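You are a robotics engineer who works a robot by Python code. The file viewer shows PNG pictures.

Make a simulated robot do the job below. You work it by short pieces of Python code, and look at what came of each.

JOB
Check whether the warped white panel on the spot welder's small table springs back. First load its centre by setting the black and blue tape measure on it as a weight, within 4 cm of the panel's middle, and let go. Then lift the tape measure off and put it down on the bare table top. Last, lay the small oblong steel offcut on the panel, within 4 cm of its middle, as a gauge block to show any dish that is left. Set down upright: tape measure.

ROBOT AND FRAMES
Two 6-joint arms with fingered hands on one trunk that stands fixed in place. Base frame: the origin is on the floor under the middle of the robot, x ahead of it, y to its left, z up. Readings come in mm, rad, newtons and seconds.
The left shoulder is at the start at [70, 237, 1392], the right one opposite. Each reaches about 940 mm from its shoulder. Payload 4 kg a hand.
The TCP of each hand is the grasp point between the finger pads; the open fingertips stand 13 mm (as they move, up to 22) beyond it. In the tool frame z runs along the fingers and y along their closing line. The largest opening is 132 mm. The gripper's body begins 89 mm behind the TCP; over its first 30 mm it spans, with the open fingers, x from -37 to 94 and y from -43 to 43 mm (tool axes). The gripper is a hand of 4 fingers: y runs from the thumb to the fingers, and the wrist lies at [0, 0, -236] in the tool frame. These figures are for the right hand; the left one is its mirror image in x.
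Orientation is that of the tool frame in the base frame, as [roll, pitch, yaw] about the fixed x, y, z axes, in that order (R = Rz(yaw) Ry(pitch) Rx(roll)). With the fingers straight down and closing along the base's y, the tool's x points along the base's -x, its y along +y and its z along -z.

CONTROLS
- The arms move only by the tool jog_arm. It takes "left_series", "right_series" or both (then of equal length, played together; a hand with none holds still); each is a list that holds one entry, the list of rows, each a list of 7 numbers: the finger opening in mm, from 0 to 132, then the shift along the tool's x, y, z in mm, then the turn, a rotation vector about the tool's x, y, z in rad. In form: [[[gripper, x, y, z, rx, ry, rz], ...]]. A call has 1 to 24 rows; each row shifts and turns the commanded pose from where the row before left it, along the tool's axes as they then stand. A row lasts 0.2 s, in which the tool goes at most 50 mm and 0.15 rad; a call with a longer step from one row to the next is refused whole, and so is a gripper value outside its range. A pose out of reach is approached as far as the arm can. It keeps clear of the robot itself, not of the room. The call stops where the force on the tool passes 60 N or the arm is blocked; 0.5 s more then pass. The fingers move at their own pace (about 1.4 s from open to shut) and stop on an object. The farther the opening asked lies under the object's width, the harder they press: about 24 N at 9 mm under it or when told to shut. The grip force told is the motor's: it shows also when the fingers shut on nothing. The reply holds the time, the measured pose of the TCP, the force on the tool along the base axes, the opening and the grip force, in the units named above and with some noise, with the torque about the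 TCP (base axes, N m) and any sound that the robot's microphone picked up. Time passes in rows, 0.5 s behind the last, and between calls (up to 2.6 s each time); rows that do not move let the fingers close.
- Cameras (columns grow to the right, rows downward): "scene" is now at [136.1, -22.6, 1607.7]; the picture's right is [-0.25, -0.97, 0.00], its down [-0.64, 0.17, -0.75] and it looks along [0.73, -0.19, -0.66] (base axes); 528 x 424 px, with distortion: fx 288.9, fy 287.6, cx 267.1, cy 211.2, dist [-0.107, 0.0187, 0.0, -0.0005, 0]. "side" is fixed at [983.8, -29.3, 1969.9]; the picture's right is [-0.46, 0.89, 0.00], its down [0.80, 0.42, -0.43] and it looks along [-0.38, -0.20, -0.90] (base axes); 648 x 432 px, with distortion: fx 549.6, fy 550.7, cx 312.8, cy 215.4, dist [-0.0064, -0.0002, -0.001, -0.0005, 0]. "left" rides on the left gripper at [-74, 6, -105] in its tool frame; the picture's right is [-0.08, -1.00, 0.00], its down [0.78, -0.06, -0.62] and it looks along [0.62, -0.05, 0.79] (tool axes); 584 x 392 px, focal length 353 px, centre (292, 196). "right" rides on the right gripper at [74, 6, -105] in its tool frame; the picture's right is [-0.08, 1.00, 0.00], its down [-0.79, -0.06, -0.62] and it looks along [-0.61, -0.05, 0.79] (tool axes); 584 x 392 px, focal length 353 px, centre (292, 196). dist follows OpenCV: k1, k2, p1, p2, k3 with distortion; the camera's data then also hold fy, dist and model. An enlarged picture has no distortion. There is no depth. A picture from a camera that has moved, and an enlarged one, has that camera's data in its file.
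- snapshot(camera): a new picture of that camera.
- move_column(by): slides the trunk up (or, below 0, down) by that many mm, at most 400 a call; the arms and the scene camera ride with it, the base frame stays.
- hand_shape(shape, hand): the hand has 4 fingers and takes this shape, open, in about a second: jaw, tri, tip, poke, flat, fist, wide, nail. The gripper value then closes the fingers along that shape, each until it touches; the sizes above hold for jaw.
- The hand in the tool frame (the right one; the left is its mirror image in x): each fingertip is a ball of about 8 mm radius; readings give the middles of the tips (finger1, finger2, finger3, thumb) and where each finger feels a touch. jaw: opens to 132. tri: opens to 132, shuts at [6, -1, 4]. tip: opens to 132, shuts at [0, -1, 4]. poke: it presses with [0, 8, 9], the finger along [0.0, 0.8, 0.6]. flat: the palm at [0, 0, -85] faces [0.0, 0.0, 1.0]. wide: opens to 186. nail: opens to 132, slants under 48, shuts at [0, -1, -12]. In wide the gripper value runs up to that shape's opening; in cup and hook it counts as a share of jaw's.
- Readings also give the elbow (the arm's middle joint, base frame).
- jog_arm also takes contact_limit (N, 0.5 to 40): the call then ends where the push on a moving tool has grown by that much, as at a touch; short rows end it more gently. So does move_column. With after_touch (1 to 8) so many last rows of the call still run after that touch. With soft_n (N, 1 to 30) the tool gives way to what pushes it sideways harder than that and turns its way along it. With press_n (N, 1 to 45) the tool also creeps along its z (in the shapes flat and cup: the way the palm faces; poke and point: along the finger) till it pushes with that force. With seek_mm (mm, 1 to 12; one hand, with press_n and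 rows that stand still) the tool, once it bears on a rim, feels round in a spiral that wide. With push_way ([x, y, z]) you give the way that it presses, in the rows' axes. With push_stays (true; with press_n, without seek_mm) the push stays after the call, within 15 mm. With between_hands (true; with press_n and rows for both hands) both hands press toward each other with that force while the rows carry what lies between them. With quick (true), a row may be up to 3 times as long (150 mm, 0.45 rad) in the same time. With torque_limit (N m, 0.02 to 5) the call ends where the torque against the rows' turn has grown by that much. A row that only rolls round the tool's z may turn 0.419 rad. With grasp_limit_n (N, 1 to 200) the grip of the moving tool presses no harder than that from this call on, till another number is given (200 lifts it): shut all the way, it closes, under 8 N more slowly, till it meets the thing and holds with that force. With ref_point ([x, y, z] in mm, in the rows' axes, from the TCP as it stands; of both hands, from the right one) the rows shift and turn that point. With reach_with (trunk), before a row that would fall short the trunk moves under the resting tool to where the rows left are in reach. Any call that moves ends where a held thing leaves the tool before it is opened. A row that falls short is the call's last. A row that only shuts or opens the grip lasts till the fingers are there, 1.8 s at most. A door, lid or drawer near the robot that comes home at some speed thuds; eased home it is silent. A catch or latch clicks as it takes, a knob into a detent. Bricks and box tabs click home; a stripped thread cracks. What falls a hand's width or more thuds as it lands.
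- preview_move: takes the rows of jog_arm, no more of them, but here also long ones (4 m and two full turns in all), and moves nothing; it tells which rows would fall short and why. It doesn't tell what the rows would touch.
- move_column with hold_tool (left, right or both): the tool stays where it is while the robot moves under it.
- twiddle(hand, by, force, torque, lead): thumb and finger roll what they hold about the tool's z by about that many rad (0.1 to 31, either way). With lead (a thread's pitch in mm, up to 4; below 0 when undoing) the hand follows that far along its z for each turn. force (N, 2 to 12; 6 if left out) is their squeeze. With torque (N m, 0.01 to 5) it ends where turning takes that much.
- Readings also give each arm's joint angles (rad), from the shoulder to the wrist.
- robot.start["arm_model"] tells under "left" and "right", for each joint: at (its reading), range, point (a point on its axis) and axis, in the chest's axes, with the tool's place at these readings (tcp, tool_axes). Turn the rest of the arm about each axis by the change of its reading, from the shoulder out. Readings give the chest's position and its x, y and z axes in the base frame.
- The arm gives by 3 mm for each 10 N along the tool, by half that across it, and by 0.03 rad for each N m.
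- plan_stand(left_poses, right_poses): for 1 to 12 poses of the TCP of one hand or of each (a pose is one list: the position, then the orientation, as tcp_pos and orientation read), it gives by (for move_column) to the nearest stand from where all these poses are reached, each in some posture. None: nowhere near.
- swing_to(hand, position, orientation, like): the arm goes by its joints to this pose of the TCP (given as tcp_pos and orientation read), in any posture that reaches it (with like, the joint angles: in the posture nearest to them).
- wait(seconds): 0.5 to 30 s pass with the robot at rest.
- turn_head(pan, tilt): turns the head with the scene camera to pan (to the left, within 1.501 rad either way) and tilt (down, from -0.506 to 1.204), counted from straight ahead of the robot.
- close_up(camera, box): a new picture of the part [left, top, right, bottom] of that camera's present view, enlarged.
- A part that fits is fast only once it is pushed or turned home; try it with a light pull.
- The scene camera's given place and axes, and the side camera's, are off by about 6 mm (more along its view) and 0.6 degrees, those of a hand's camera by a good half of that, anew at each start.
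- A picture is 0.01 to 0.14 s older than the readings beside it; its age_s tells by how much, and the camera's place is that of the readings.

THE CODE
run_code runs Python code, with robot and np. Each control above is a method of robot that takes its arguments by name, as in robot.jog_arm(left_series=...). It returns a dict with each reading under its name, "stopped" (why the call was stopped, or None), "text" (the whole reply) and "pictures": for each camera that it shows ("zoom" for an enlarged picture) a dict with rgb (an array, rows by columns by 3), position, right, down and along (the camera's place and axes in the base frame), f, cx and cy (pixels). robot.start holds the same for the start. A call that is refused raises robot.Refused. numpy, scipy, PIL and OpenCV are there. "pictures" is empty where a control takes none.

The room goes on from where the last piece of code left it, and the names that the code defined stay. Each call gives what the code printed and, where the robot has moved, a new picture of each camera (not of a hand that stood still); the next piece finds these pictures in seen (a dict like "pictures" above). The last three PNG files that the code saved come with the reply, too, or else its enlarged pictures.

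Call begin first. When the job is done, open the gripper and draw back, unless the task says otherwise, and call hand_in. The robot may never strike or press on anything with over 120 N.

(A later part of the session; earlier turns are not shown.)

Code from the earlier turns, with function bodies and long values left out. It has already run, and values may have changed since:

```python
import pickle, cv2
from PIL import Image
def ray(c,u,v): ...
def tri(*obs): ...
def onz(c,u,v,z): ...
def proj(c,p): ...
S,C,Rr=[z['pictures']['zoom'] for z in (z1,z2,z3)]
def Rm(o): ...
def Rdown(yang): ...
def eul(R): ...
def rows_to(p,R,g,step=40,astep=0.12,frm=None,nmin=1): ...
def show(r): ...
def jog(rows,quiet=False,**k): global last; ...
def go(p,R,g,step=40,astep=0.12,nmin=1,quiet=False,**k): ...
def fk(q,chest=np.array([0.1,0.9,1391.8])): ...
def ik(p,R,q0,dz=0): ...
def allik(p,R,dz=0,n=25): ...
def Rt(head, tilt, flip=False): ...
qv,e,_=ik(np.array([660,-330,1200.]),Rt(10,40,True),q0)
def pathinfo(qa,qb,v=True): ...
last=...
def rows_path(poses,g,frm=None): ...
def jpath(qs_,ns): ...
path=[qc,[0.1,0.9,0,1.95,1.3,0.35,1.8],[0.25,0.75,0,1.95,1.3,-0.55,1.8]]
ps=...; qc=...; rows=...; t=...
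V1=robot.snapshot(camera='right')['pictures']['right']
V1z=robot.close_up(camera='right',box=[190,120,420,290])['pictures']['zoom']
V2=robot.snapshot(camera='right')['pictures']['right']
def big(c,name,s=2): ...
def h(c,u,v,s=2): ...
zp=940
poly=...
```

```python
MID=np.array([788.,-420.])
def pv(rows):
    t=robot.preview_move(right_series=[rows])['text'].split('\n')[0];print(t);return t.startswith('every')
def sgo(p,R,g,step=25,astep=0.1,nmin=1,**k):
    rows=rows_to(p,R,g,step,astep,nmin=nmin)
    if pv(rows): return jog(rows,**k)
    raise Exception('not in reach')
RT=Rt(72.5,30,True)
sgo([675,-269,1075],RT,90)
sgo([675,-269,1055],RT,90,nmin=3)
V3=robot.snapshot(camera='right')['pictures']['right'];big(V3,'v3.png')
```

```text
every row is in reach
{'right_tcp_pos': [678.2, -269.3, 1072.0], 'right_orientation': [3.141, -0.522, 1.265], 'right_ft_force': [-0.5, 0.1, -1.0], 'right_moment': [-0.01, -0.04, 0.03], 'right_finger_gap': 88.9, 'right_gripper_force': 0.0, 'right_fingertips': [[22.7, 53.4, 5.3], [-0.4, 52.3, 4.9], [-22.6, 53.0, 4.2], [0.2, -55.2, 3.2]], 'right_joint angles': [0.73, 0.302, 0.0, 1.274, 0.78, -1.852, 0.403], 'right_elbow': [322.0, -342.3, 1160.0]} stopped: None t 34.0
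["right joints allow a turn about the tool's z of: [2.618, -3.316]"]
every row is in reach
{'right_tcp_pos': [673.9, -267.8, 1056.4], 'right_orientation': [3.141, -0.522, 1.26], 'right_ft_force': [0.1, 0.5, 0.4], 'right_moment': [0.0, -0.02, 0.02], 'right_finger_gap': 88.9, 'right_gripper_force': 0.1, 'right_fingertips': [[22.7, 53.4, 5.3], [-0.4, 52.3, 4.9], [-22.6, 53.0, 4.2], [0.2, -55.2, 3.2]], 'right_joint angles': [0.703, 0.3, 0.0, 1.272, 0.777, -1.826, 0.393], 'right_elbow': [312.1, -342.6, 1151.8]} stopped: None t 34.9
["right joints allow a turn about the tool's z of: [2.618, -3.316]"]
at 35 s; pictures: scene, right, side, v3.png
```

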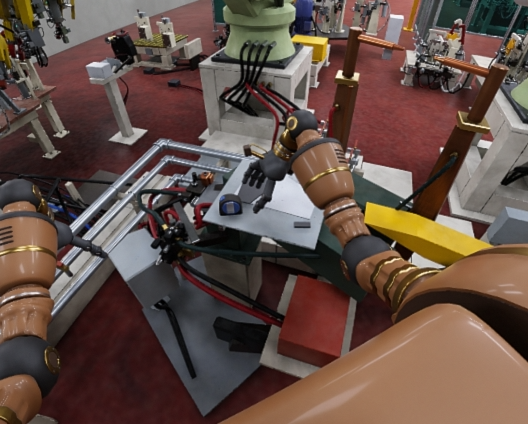

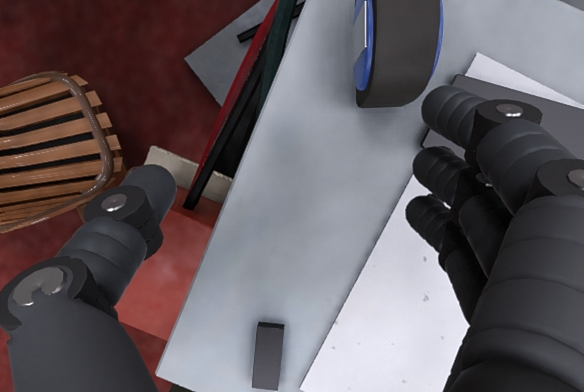

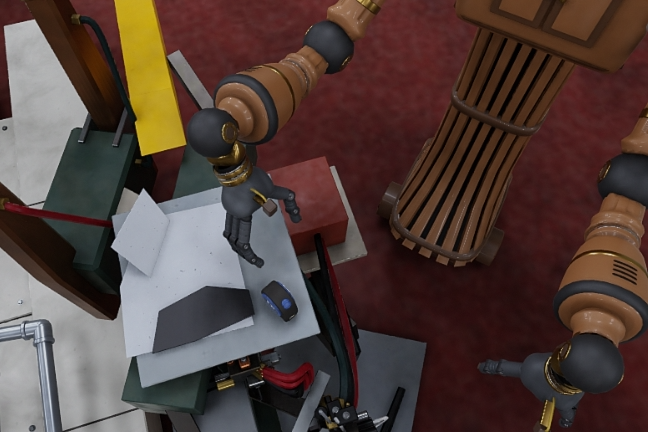

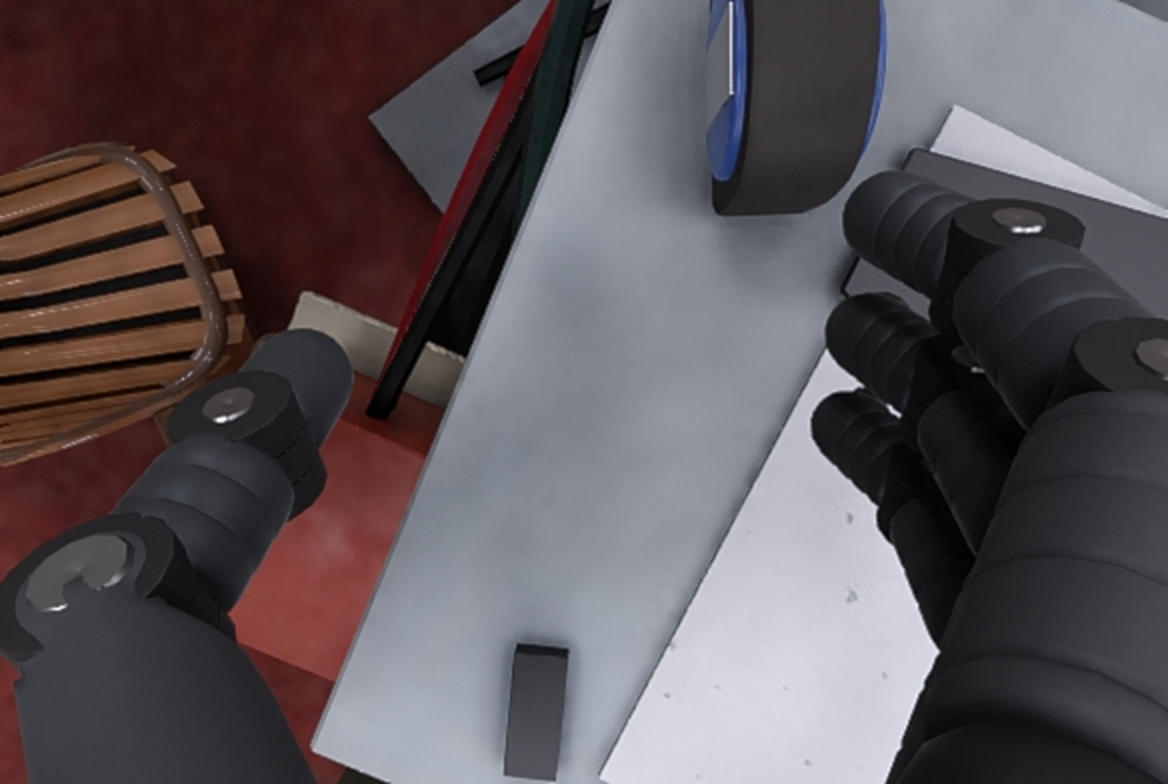

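```python
print(last['text'])
sA=robot.close_up(camera='side',box=[90,150,350,400])['pictures']['zoom']
last=robot.wait(seconds=2);show(last)
sB=robot.close_up(camera='side',box=[90,150,350,400])['pictures']['zoom']
d=np.abs(sA['rgb'].astype(int)-sB['rgb']).max(2);print('changed px',(cv2.GaussianBlur(d.astype(np.float32),(7,7),0)>25).sum())
sgo([705,-225,1100],RT,90,nmin=3)
V4=robot.snapshot(camera='right')['pictures']['right'];big(V4,'v4.png')
Image.fromarray(np.hstack([S['rgb'],sB['rgb']])).save('cmp.png')
```

```text
time_s: 34.9
left_tcp_pos: [699.2, 237.6, 999.3]
left_orientation: [3.141, 0.0, 3.141]
left_ft_force: [0.0, 0.4, 0.1]
left_moment: [-0.02, 0.01, -0.01]
left_finger_gap: 131.7
left_gripper_force: 0.0
left_shape: jaw
left_fingertips: [[-23.2, 74.4, 4.7], [0.1, 74.3, 5.0], [23.1, 73.9, 4.5], [0.1, -76.4, 3.8]]
left_joint angles: [0.852, 0.0, 0.0, 0.974, 0.0, -1.827, 1.571]
left_elbow: [358.7, 234.0, 1181.0]
right_tcp_pos: [673.9, -267.8, 1056.4]
right_orientation: [3.141, -0.522, 1.26]
right_ft_force: [0.1, 0.5, 0.4]
right_moment: [0.0, -0.02, 0.02]
right_finger_gap: 88.9
right_gripper_force: 0.1
right_shape: jaw
right_fingertips: [[22.7, 53.4, 5.3], [-0.4, 52.3, 4.9], [-22.6, 53.0, 4.2], [0.2, -55.2, 3.2]]
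right_joint angles: [0.703, 0.3, 0.0, 1.272, 0.777, -1.826, 0.393]
right_elbow: [312.1, -342.6, 1151.8]
right joints allow a turn about the tool's z of: [2.618, -3.316]
trunk travel left (down, up): [-875.0, 65.0]
chest position: [0.8, -0.0, 1392.8]
chest axes: [[1.0, 0.0002, -0.0003], [-0.0002, 1.0, 0.0001], [0.0003, -0.0001, 1.0]]
head pan, tilt: [-0.45, 0.801]
{'right_tcp_pos': [674.2, -268.3, 1056.1], 'right_orientation': [3.141, -0.522, 1.26], 'right_ft_force': [0.1, -0.3, -0.6], 'right_mean force': [0.07, -0.01, -0.21], 'right_moment': [0.02, 0.01, 0.03], 'right_finger_gap': 88.9, 'right_gripper_force': 0.1, 'right_fingertips': [[22.7, 53.4, 5.3], [-0.4, 52.3, 4.9], [-22.6, 53.0, 4.2], [0.2, -55.2, 3.2]], 'right_joint angles': [0.703, 0.3, 0.0, 1.272, 0.778, -1.826, 0.391], 'right_elbow': [312.1, -342.6, 1151.8]} stopped: None t 36.9
changed px 320
every row is in reach
{'right_tcp_pos': [704.5, -225.3, 1102.3], 'right_orientation': [-3.141, -0.532, 1.27], 'right_ft_force': [0.9, -0.1, 0.2], 'right_moment': [0.02, 0.02, 0.0], 'right_finger_gap': 88.9, 'right_gripper_force': 0.0, 'right_fingertips': [[22.7, 53.4, 5.3], [-0.4, 52.3, 4.9], [-22.6, 53.0, 4.2], [0.2, -55.2, 3.2]], 'right_joint angles': [0.831, 0.202, 0.0, 1.206, 0.696, -1.868, 0.428], 'right_elbow': [350.0, -310.1, 1181.5]} stopped: None t 38.1
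["right joints allow a turn about the tool's z of: [2.443, -3.316]"]
at 38 s; pictures: scene, right, side, v4.png, cmp.png
```

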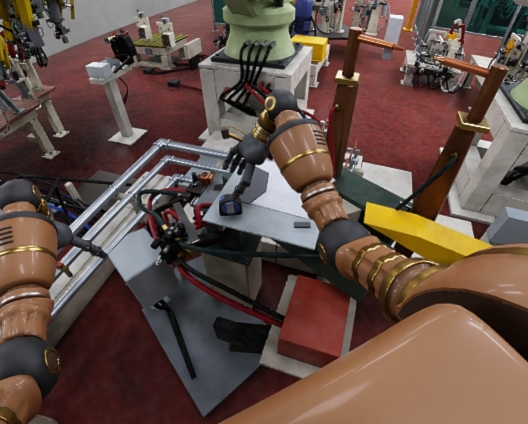

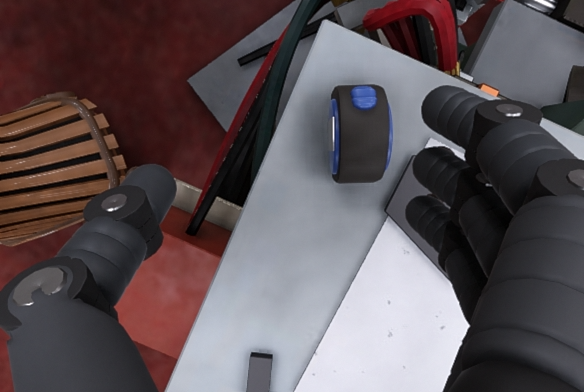

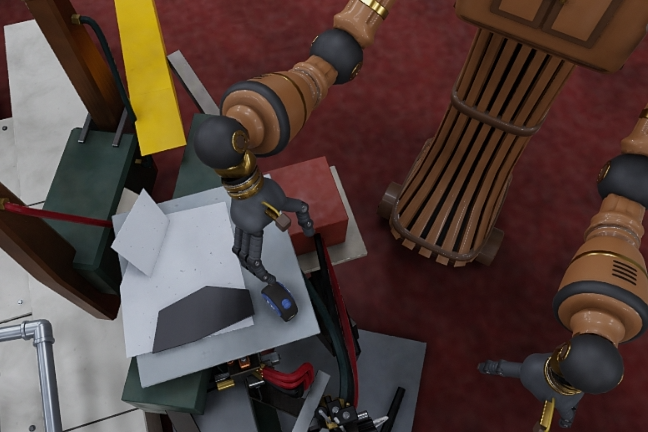

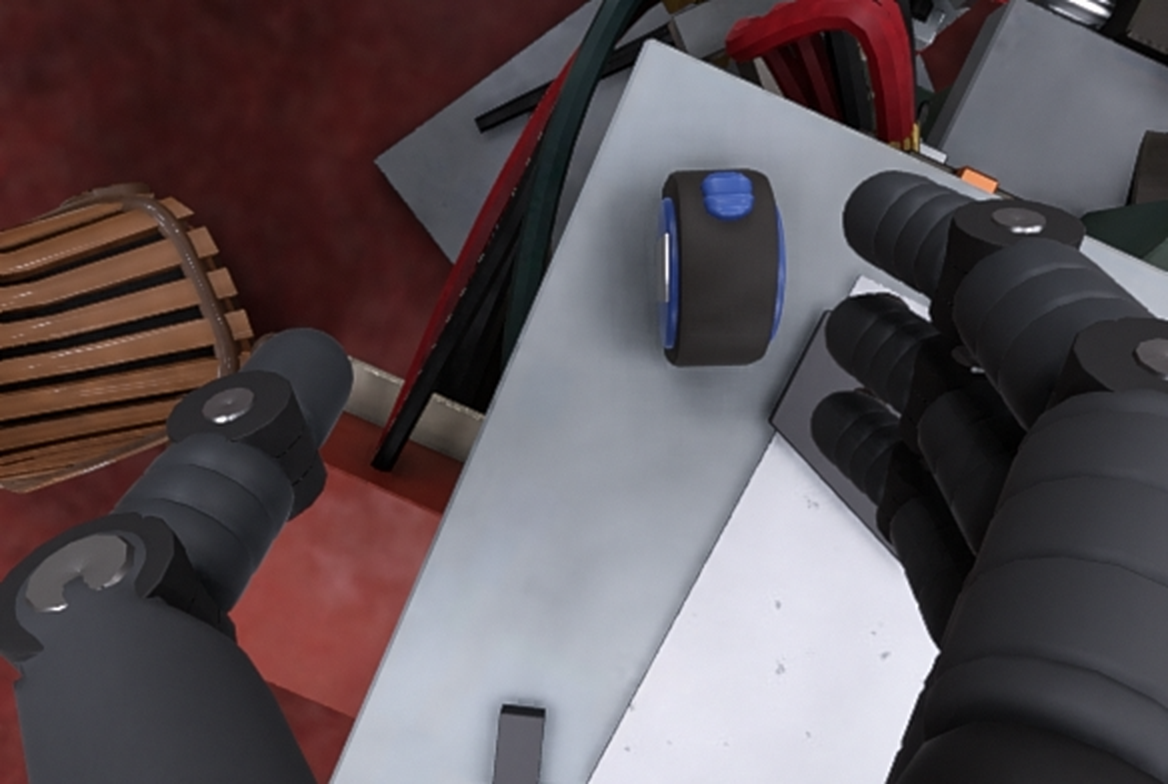

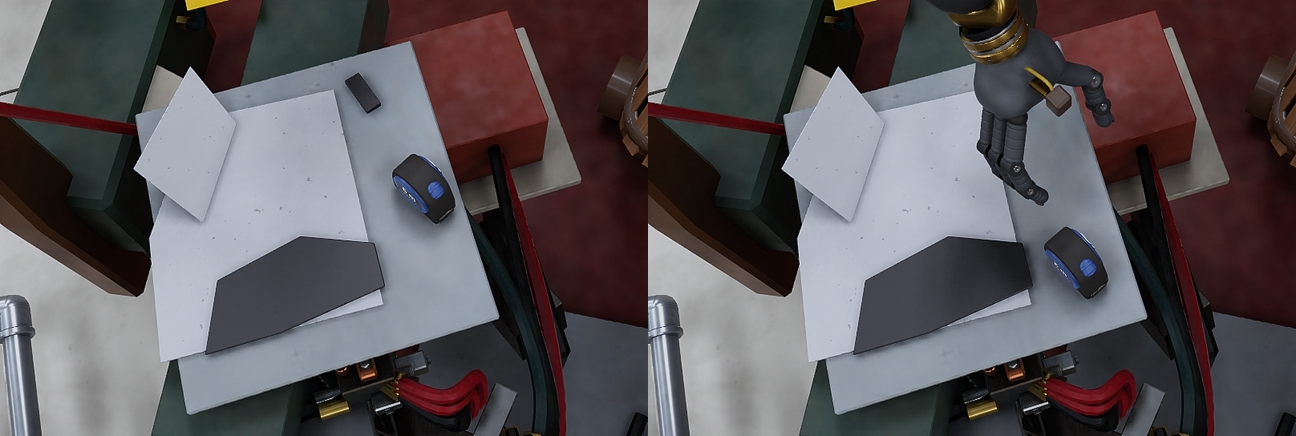

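```python
cs=np.array([onz(*h(V4,*uv),z) for uv,z in [((668,172),965),((765,170),965),((768,362),965),((672,365),965)]]);print(cs,cs.mean(0))
print('btn',tri(h(V4,728,194),(sB,440,269)))
print('clip top',tri(h(V4,667,302),h(V3,731,95)), onz(*h(V4,667,235),990),onz(*h(V4,667,302),990))
print('rear bottom',tri(h(V4,675,364),h(V3,720,214)))
# shift seen by the side camera
print(onz(sB,440,269,1003)-onz(S,435,189,1003))
for z in (970,990,1004): print(z,onz(*h(V4,724,268),z))
```

```text
[[ 746.528 -180.178  965.   ]
 [ 779.19  -192.294  965.   ]
 [ 757.407 -258.308  965.   ]
 [ 723.666 -246.636  965.   ]] [ 751.698 -219.354  965.   ]
btn (array([ 758.465, -199.577,  998.458]), [1.9, 1.9])
clip top (array([ 728.44 , -223.299,  993.516]), [0.5, 0.5]) [ 735.954 -202.404  990.   ] [ 728.324 -223.127  990.   ]
rear bottom (array([ 725.343, -248.811,  943.144]), [0.7, 0.7])
[74.82 47.4   0.  ]
970 [ 753.02  -219.722  970.   ]
990 [ 749.861 -219.39   990.   ]
1004 [ 747.649 -219.158 1004.   ]
at 38 s; pictures: none, as the robot has not moved
```

```python
RT=Rt(71,30,True)
print(ik(np.array([750,-221,975.]),RT,last['right_joint angles'])[:2])
sgo([750,-221,1070],RT,90,step=20)
sgo([750,-221,1040],RT,90,step=10)
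V5=robot.snapshot(camera='right')['pictures']['right']
im=cv2.resize(V5['rgb'],None,fx=2,fy=2,interpolation=cv2.INTER_CUBIC)
u=np.array([np.cos(np.radians(71)),np.sin(np.radians(71)),0]);n=np.array([u[1],-u[0],0])
pts=[np.array([750.5,-219.5,970])+a*36*u+b*17*n for a,b in [(1,1),(1,-1),(-1,-1),(-1,1)]]
cv2.polylines(im,[np.array([proj(V5,p)*2+.5 for p in pts]).astype(np.int32)],True,(0,255,0),1)
Image.fromarray(im).save('v5.png')
```

```text
(array([ 0.928,  0.15 ,  0.   ,  0.654,  0.603, -1.48 ,  0.193]), np.float64(6.055895529804047e-13))
every row is in reach
{'right_tcp_pos': [749.3, -221.0, 1070.4], 'right_orientation': [3.139, -0.523, 1.24], 'right_ft_force': [0.0, -0.4, 0.3], 'right_moment': [-0.04, -0.01, 0.01], 'right_finger_gap': 88.9, 'right_gripper_force': 0.0, 'right_fingertips': [[22.7, 53.4, 5.3], [-0.4, 52.3, 4.9], [-22.6, 53.0, 4.2], [0.2, -55.2, 3.2]], 'right_joint angles': [0.946, 0.162, 0.0, 0.901, 0.613, -1.7, 0.335], 'right_elbow': [376.2, -293.8, 1210.4]} stopped: None t 39.2
["right joints allow a turn about the tool's z of: [2.618, -3.316]"]
every row is in reach
{'right_tcp_pos': [750.2, -222.7, 1039.4], 'right_orientation': [3.139, -0.523, 1.24], 'right_ft_force': [0.2, 0.3, 0.2], 'right_moment': [0.0, 0.0, 0.01], 'right_finger_gap': 88.9, 'right_gripper_force': 0.2, 'right_fingertips': [[22.7, 53.4, 5.3], [-0.4, 52.3, 4.9], [-22.6, 53.0, 4.2], [0.2, -55.2, 3.2]], 'right_joint angles': [0.932, 0.161, 0.0, 0.834, 0.607, -1.632, 0.291], 'right_elbow': [375.3, -293.8, 1206.3]} stopped: None t 40.5
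["right joints allow a turn about the tool's z of: [2.618, -3.142]"]
at 40 s; pictures: scene, right, side, v5.png
```

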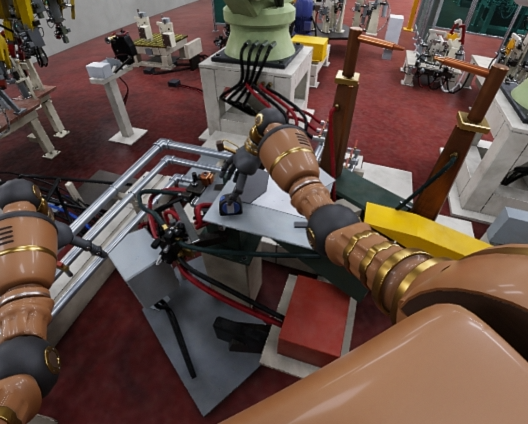

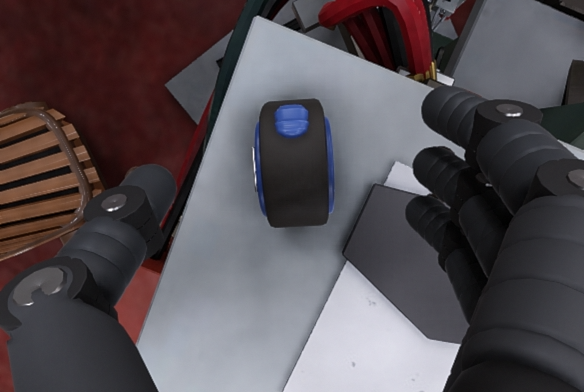

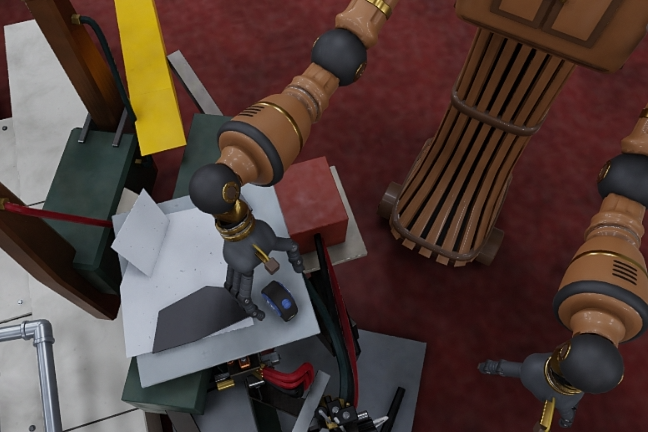

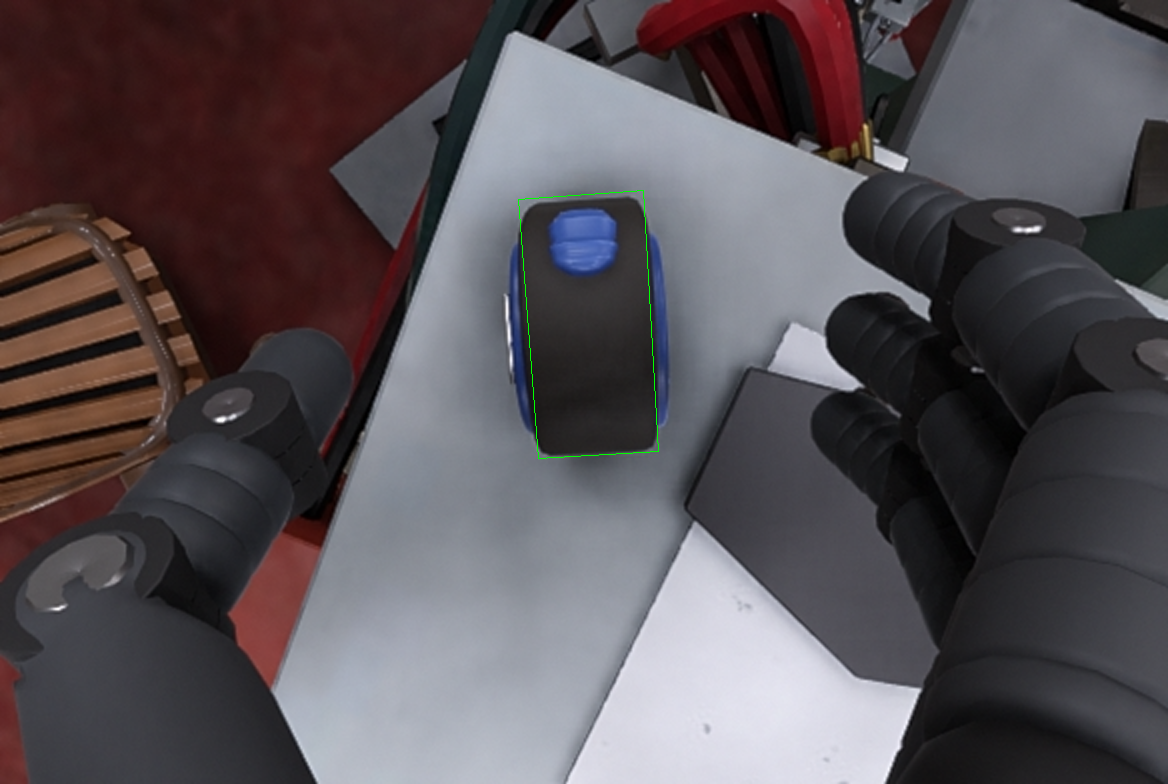

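```python
sgo([750,-221,976],RT,76,step=8,contact_limit=5)
```

```text
every row is in reach
{'right_tcp_pos': [749.2, -220.7, 974.6], 'right_orientation': [-3.134, -0.526, 1.233], 'right_ft_force': [-0.9, 0.8, 0.6], 'right_moment': [-0.02, -0.02, 0.0], 'right_finger_gap': 75.7, 'right_gripper_force': 0.0, 'right_fingertips': [[23.3, 46.2, 5.5], [0.1, 46.3, 5.6], [-22.9, 45.7, 5.2], [-0.7, -47.7, 2.6]], 'right_joint angles': [0.927, 0.15, 0.0, 0.654, 0.606, -1.485, 0.195], 'right_elbow': [372.0, -288.8, 1206.0]} stopped: None t 43.5
["right joints allow a turn about the tool's z of: [2.793, -3.142]"]
at 44 s; pictures: scene, right, side
```

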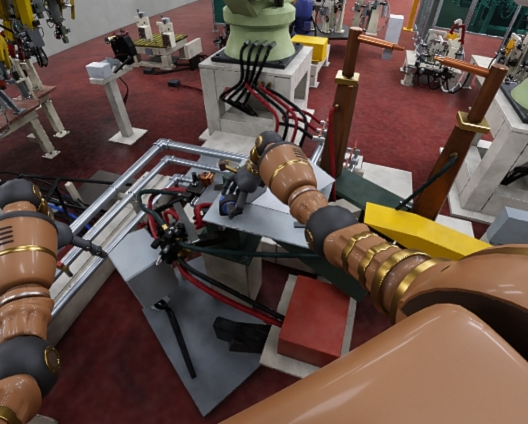

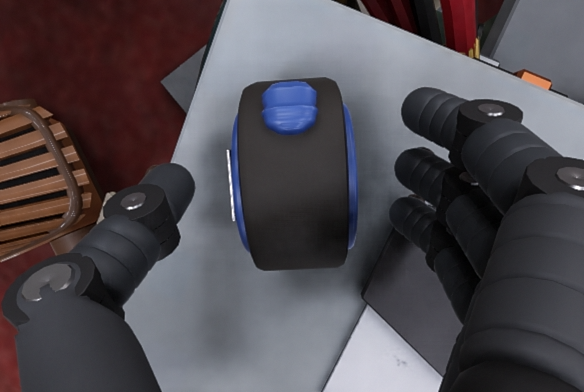

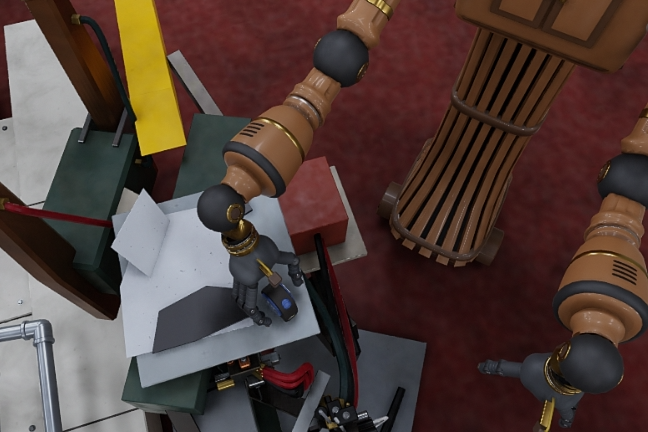

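```python
Z=[0,0,0,0,0,0]
jog([[g,*Z] for g in (62,52,46,42,38,34,30,26,22,22,22,22)],grasp_limit_n=20)
```

```text
{'right_tcp_pos': [749.7, -221.3, 975.3], 'right_orientation': [-3.135, -0.523, 1.237], 'right_ft_force': [1.2, -1.1, 0.3], 'right_mean force': [0.02, -0.04, 0.03], 'right_moment': [-0.04, -0.03, 0.0], 'right_finger_gap': 29.9, 'right_gripper_force': 20.1, 'right_fingertips': [[22.5, 24.3, 4.8], [0.2, 23.4, 5.0], [-23.1, 23.1, 4.6], [0.3, -21.2, 1.9]], 'right_touch': [[24.1, 17.8, 5.4], [-0.9, 18.2, 5.0], [-23.1, 17.8, 4.9], [1.0, -14.5, 1.9]], 'right_joint angles': [0.93, 0.147, 0.0, 0.648, 0.602, -1.482, 0.194], 'right_elbow': [372.0, -289.8, 1207.1]} stopped: None t 48.0
["right joints allow a turn about the tool's z of: [2.793, -3.142]"]
at 48 s; pictures: scene, right, side
```

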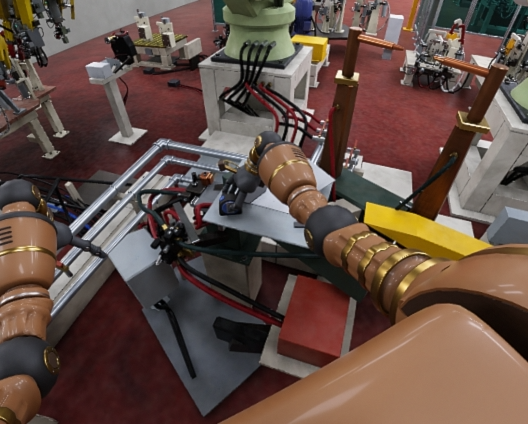

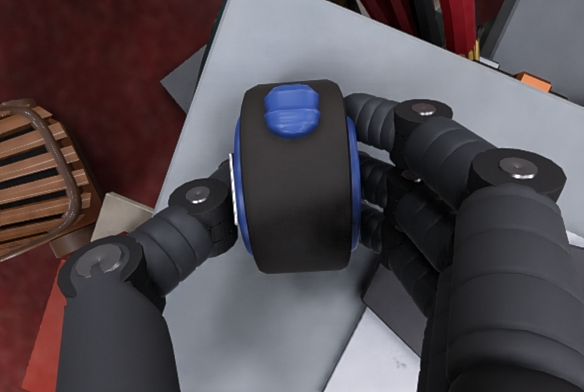

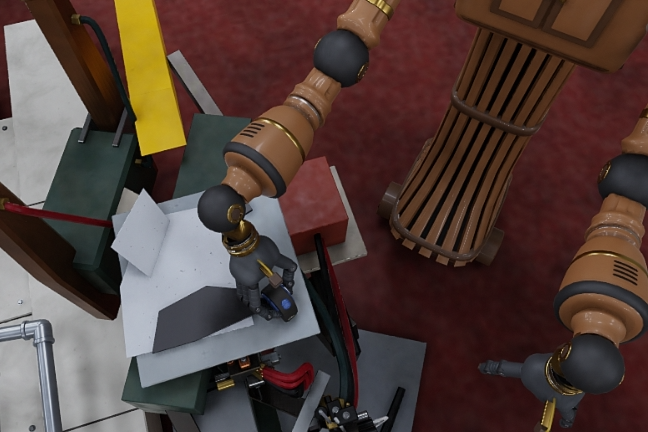

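```python
G1=seen['right']
sgo([750,-221,1045],RT,22,step=8)
last=robot.wait(seconds=1);show(last)
for hd in (0,-10,-15,10):
    print(hd,ik(np.array([786,-420,981.]),Rt(hd,30,True),last['right_joint angles'])[:2])
```

```text
every row is in reach
{'right_tcp_pos': [748.6, -221.7, 1043.7], 'right_orientation': [3.141, -0.522, 1.24], 'right_ft_force': [-0.6, 0.2, -4.4], 'right_moment': [0.03, -0.02, -0.01], 'right_finger_gap': 29.9, 'right_gripper_force': 19.8, 'right_fingertips': [[22.5, 24.3, 4.8], [0.2, 23.4, 5.0], [-23.1, 23.1, 4.6], [0.3, -21.2, 1.9]], 'right_touch': [[22.9, 18.0, 5.8], [-0.1, 18.6, 5.1], [-23.4, 17.8, 4.6], [0.5, -13.8, 3.1]], 'right_joint angles': [0.923, 0.157, 0.0, 0.864, 0.606, -1.651, 0.305], 'right_elbow': [371.5, -291.5, 1206.0]} stopped: None t 50.4
["right joints allow a turn about the tool's z of: [2.618, -3.316]"]
{'right_tcp_pos': [747.8, -221.7, 1044.3], 'right_orientation': [3.141, -0.522, 1.238], 'right_ft_force': [-0.2, 0.9, -2.7], 'right_mean force': [-0.1, -0.11, -2.48], 'right_moment': [0.0, 0.04, -0.02], 'right_finger_gap': 29.9, 'right_gripper_force': 20.5, 'right_fingertips': [[22.5, 24.3, 4.8], [0.2, 23.4, 5.0], [-23.1, 23.1, 4.6], [0.3, -21.2, 1.9]], 'right_touch': [[23.3, 18.3, 5.1], [-0.6, 18.2, 5.4], [-23.4, 17.5, 4.2], [0.1, -14.7, 3.0]], 'right_joint angles': [0.922, 0.159, 0.0, 0.867, 0.607, -1.653, 0.305], 'right_elbow': [369.8, -292.7, 1203.9]} stopped: None t 51.4
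0 (array([ 0.786,  0.313,  0.   ,  0.888,  0.327, -1.183,  1.359]), np.float64(2.1004776605828335e-12))
-10 (array([ 0.776,  0.281,  0.   ,  0.919,  0.199, -1.188,  1.575]), np.float64(5.058364787338206e-13))
-15 (array([ 0.777,  0.264,  0.   ,  0.922,  0.134, -1.193,  1.679]), np.float64(4.032564898081712e-13))
10 (array([ 0.816,  0.34 ,  0.   ,  0.822,  0.446, -1.186,  1.134]), np.float64(4.890223639370153e-13))
at 51 s; pictures: scene, right, side
```

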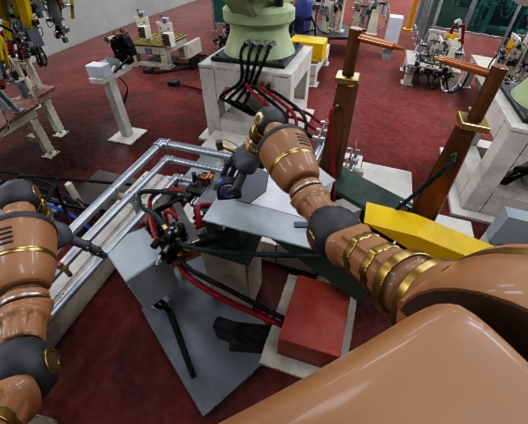

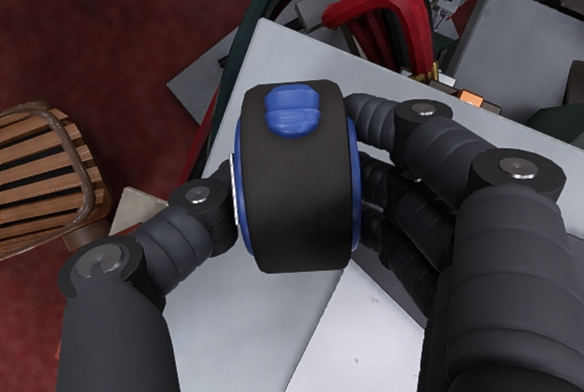

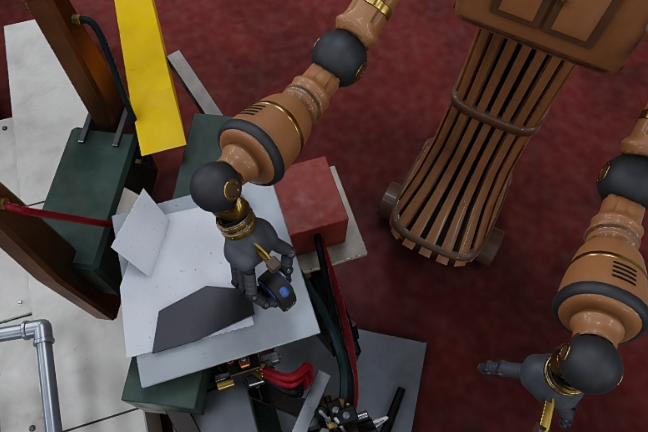

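```python
RP=Rt(-7,30,True)
sgo([786,-420,1045],RP,22,step=15,astep=0.07)
sgo([786,-420,1005],RP,22,step=8)
def overlay(c,name,extra=[]):
    im=cv2.resize(c['rgb'],None,fx=2,fy=2,interpolation=cv2.INTER_CUBIC)
    cir=[[MID[0]+40*np.cos(t),MID[1]+40*np.sin(t),941] for t in np.linspace(0,2*np.pi,40)]
    cv2.polylines(im,[np.array([proj(c,p)*2+.5 for p in cir]).astype(np.int32)],True,(0,200,0),1)
    for p in [[*MID,941]]+extra: cv2.drawMarker(im,tuple((proj(c,p)*2+.5).astype(int).tolist()),(255,0,0),cv2.MARKER_CROSS,12,1)
    Image.fromarray(im).save(name)
overlay(robot.snapshot(camera='right')['pictures']['right'],'o.png',[[784,-362.3,945.5],[821.7,-467.5,943.6]])
```

```text
every row is in reach
{'right_tcp_pos': [788.5, -418.8, 1048.8], 'right_orientation': [3.141, -0.526, -0.118], 'right_ft_force': [-0.3, -0.3, -2.2], 'right_moment': [0.02, 0.03, -0.04], 'right_finger_gap': 30.1, 'right_gripper_force': 19.5, 'right_fingertips': [[22.5, 24.3, 4.8], [0.2, 23.4, 5.0], [-23.1, 23.1, 4.6], [0.3, -21.2, 1.9]], 'right_touch': [[23.3, 18.2, 4.9], [0.5, 18.4, 5.1], [-22.6, 17.8, 5.7], [0.6, -13.4, 3.3]], 'right_joint angles': [0.813, 0.307, 0.0, 1.042, 0.241, -1.344, 1.529], 'right_elbow': [337.7, -344.0, 1182.4]} stopped: None t 55.8
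["right joints allow a turn about the tool's z of: [1.396, -4.538]"]
every row is in reach
{'right_tcp_pos': [786.1, -420.4, 1002.9], 'right_orientation': [3.139, -0.524, -0.126], 'right_ft_force': [0.0, -1.2, -2.3], 'right_moment': [-0.01, 0.0, 0.0], 'right_finger_gap': 30.1, 'right_gripper_force': 20.0, 'right_fingertips': [[22.5, 24.3, 4.8], [0.2, 23.4, 5.0], [-23.1, 23.1, 4.6], [0.6, -20.7, 2.7]], 'right_touch': [[23.6, 18.9, 4.4], [-0.7, 18.0, 4.2], [-23.0, 18.3, 5.4], [0.1, -13.8, 2.7]], 'right_joint angles': [0.775, 0.297, 0.0, 0.981, 0.236, -1.246, 1.529], 'right_elbow': [331.1, -342.4, 1172.2]} stopped: None t 57.5
["right joints allow a turn about the tool's z of: [1.396, -4.538]"]
at 57 s; pictures: scene, right, side, o.png
```

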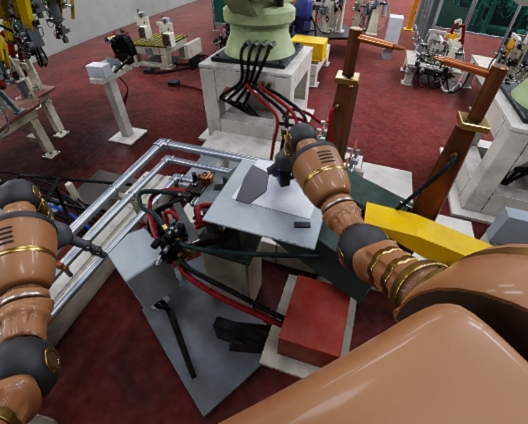

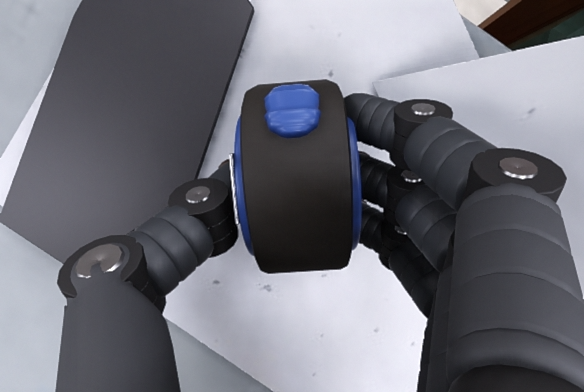

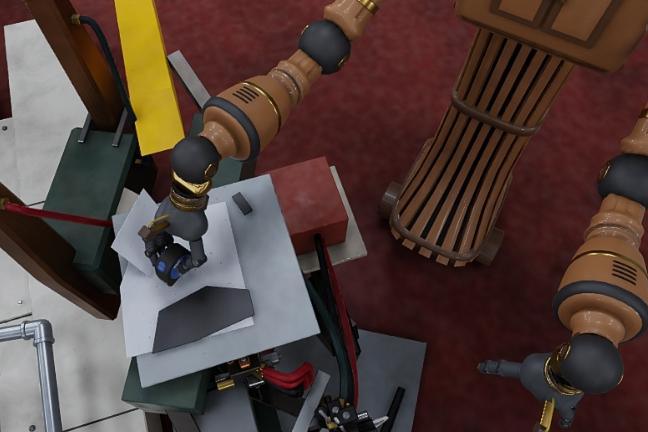

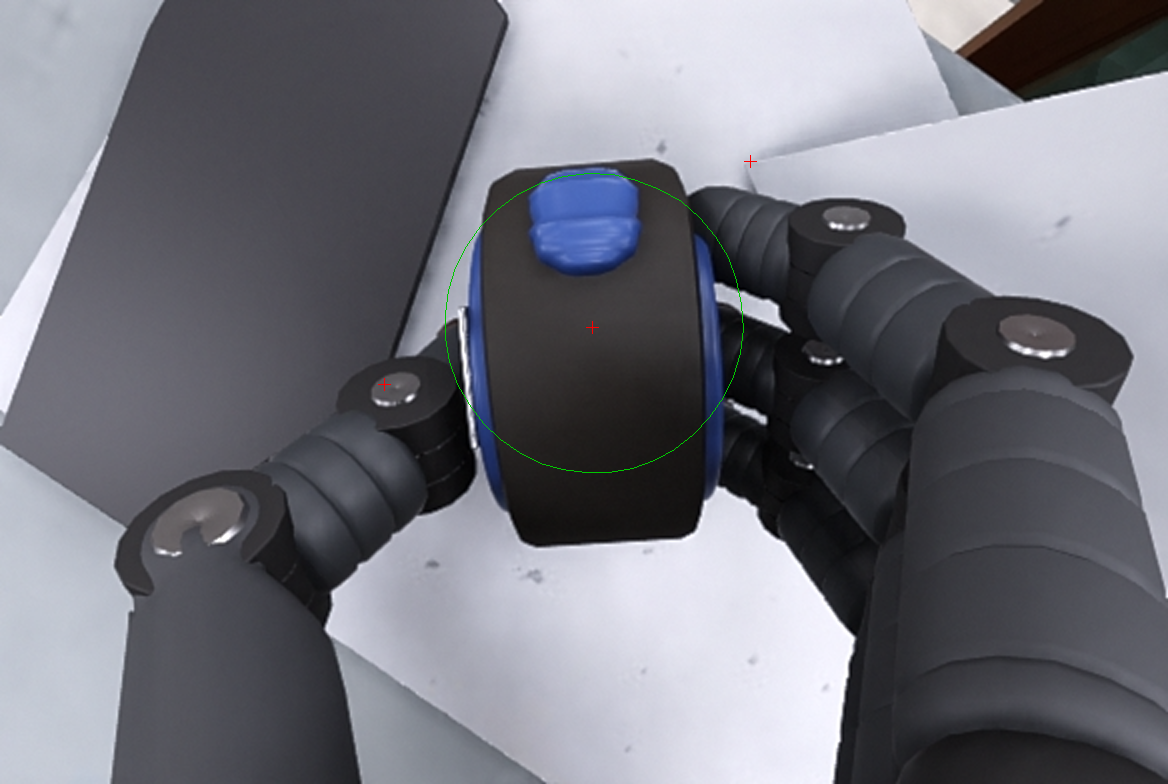

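```python
sgo([786,-420,974],RP,22,step=1.5,contact_limit=3)
last=robot.wait(seconds=0.8);show(last)
```

```text
every row is in reach
{'right_tcp_pos': [786.7, -420.3, 978.6], 'right_orientation': [3.14, -0.523, -0.124], 'right_ft_force': [-0.3, -1.1, -1.5], 'right_moment': [-0.05, -0.04, -0.03], 'right_finger_gap': 29.8, 'right_gripper_force': 20.2, 'right_fingertips': [[22.5, 24.3, 4.8], [-0.8, 24.5, 5.0], [-23.1, 23.1, 4.6], [-0.2, -20.6, 1.7]], 'right_touch': [[22.9, 17.8, 4.5], [0.2, 18.3, 5.0], [-23.2, 18.0, 5.2], [-0.3, -13.9, 3.5]], 'right_joint angles': [0.773, 0.286, 0.0, 0.911, 0.232, -1.178, 1.515], 'right_elbow': [330.5, -339.0, 1169.4]} stopped: stopped in row 20 (right hand): the force on the tool changed by as much as was asked; the commanded pose now lies on the row's line, as far along as the tool got t 62.2
["right joints allow a turn about the tool's z of: [1.396, -4.363]", "stopped in row 20 (right hand): the force on the tool changed by as much as was asked; the commanded pose now lies on the row's line, as far along as the tool got"]
{'right_tcp_pos': [786.4, -419.8, 978.6], 'right_orientation': [3.14, -0.523, -0.124], 'right_ft_force': [-0.1, 0.2, -0.6], 'right_mean force': [0.09, -0.5, -1.11], 'right_moment': [0.0, 0.0, 0.0], 'right_finger_gap': 29.8, 'right_gripper_force': 19.8, 'right_fingertips': [[22.5, 24.3, 4.8], [-0.8, 24.5, 5.0], [-23.1, 23.1, 4.6], [-0.2, -20.6, 1.7]], 'right_touch': [[23.5, 18.0, 4.9], [0.0, 17.5, 4.8], [-23.1, 17.9, 5.2], [-0.3, -14.9, 3.0]], 'right_joint angles': [0.768, 0.288, 0.0, 0.918, 0.232, -1.182, 1.517], 'right_elbow': [333.0, -333.5, 1167.6]} stopped: None t 63.0
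at 63 s; pictures: scene, right, side
```

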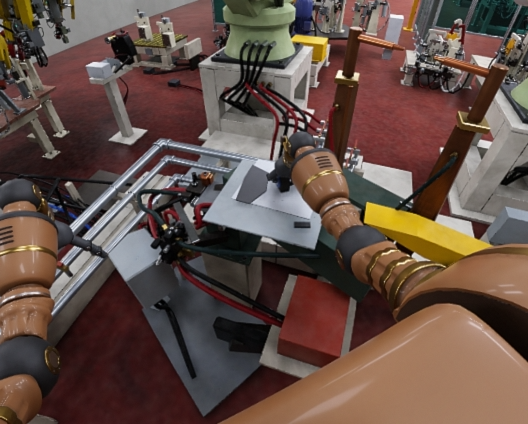

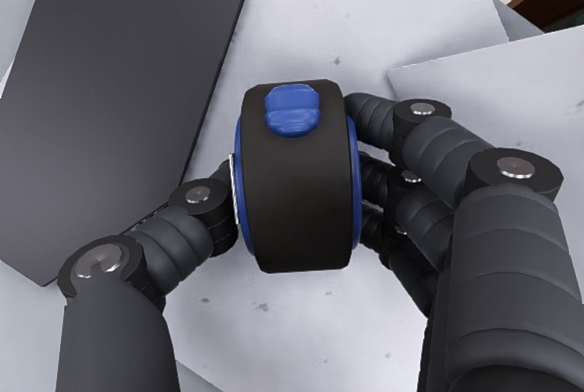

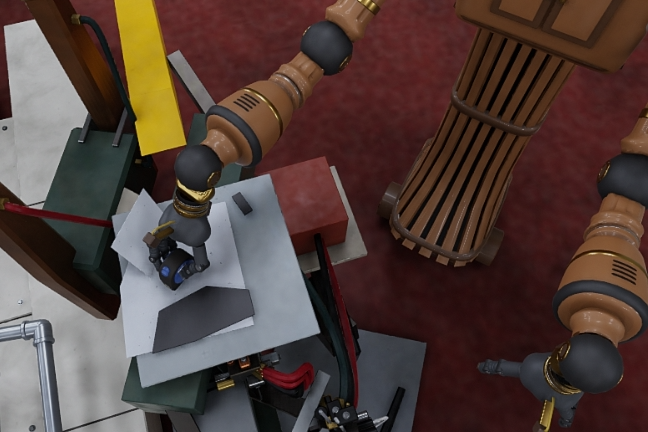

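```python
def shift(d,g,n=1):
    R=Rm(last['right_orientation']);v=R.T@np.array(d,float)/n
    return [[float(g),*map(float,v),0,0,0] for i in range(n)]
jog(shift([0,0,-0.4],22)+[[22,*Z]]*3)
jog([[g,*Z] for g in (30,36,42,50,58,66,66,66)])
```

```text
{'right_tcp_pos': [786.3, -419.8, 978.6], 'right_orientation': [3.14, -0.523, -0.124], 'right_ft_force': [1.0, 0.2, -0.3], 'right_mean force': [0.27, -0.62, -1.07], 'right_moment': [-0.05, -0.05, 0.0], 'right_finger_gap': 29.8, 'right_gripper_force': 19.8, 'right_fingertips': [[22.5, 24.3, 4.8], [-0.8, 24.5, 5.0], [-23.1, 23.1, 4.6], [-0.2, -20.6, 1.7]], 'right_touch': [[22.2, 17.3, 4.9], [-0.3, 17.6, 5.7], [-22.6, 17.9, 5.5], [0.1, -14.0, 3.1]], 'right_joint angles': [0.768, 0.288, 0.0, 0.918, 0.234, -1.182, 1.517], 'right_elbow': [333.0, -333.5, 1167.6]} stopped: None t 63.8
["right joints allow a turn about the tool's z of: [1.396, -4.363]"]
{'right_tcp_pos': [783.8, -418.9, 977.1], 'right_orientation': [-3.141, -0.523, -0.125], 'right_ft_force': [-1.3, 0.3, -0.4], 'right_mean force': [0.01, 0.01, 0.18], 'right_moment': [0.03, -0.02, -0.06], 'right_finger_gap': 65.2, 'right_gripper_force': 0.1, 'right_fingertips': [[22.8, 40.2, 6.2], [-0.3, 40.0, 4.8], [-22.5, 41.0, 5.0], [0.1, -42.3, 4.4]], 'right_joint angles': [0.771, 0.284, 0.0, 0.913, 0.232, -1.18, 1.517], 'right_elbow': [333.0, -333.5, 1167.6]} stopped: None t 67.6
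["right joints allow a turn about the tool's z of: [1.396, -4.538]"]
at 68 s; pictures: scene, right, side
```

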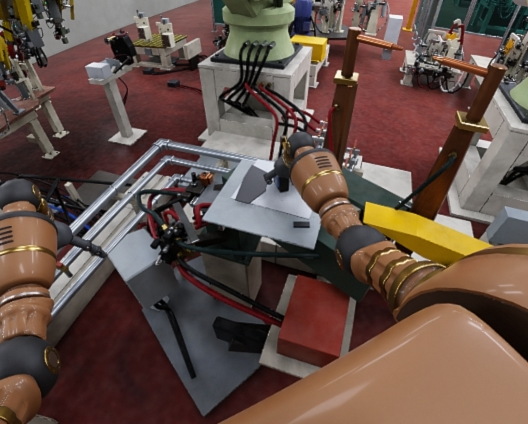

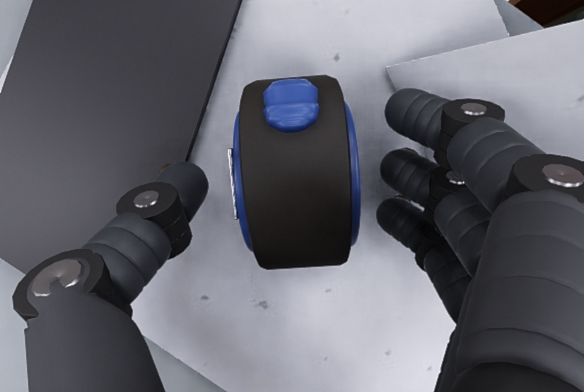

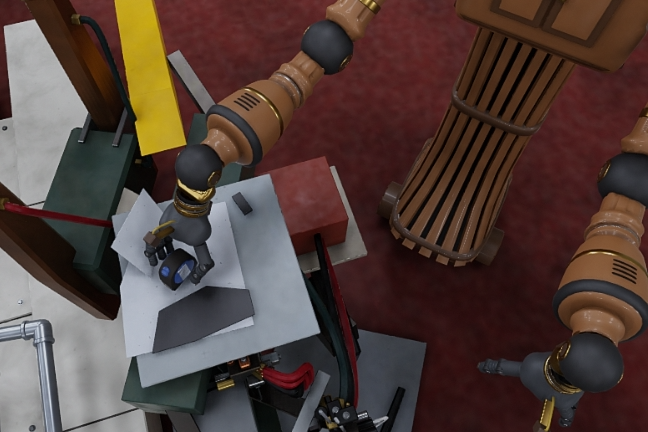

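```python
sgo([785,-420,1050],RP,66,step=10,quiet=True)
sgo([775,-420,1130],RP,100,step=20)
last=robot.wait(seconds=4)
V6=robot.snapshot(camera='right')['pictures']['right'];overlay(V6,'o.png',[[784,-362.3,945.5],[821.7,-467.5,943.6]])
sC=robot.close_up(camera='side',box=[90,150,350,400])['pictures']['zoom'];Image.fromarray(sC['rgb']).save('sC.png')
```

```text
every row is in reach
every row is in reach
{'right_tcp_pos': [776.6, -418.9, 1130.9], 'right_orientation': [3.14, -0.524, -0.124], 'right_ft_force': [1.1, 0.2, -0.3], 'right_moment': [0.0, 0.0, -0.05], 'right_finger_gap': 98.4, 'right_gripper_force': 0.0, 'right_fingertips': [[22.8, 57.6, 5.5], [-0.7, 57.9, 4.7], [-22.9, 58.4, 5.4], [-0.3, -60.3, 3.8]], 'right_joint angles': [0.867, 0.333, 0.0, 1.194, 0.25, -1.553, 1.559], 'right_elbow': [349.9, -355.2, 1199.1]} stopped: None t 71.6
["right joints allow a turn about the tool's z of: [1.396, -4.538]"]
at 76 s; pictures: scene, right, side, o.png, sC.png
```

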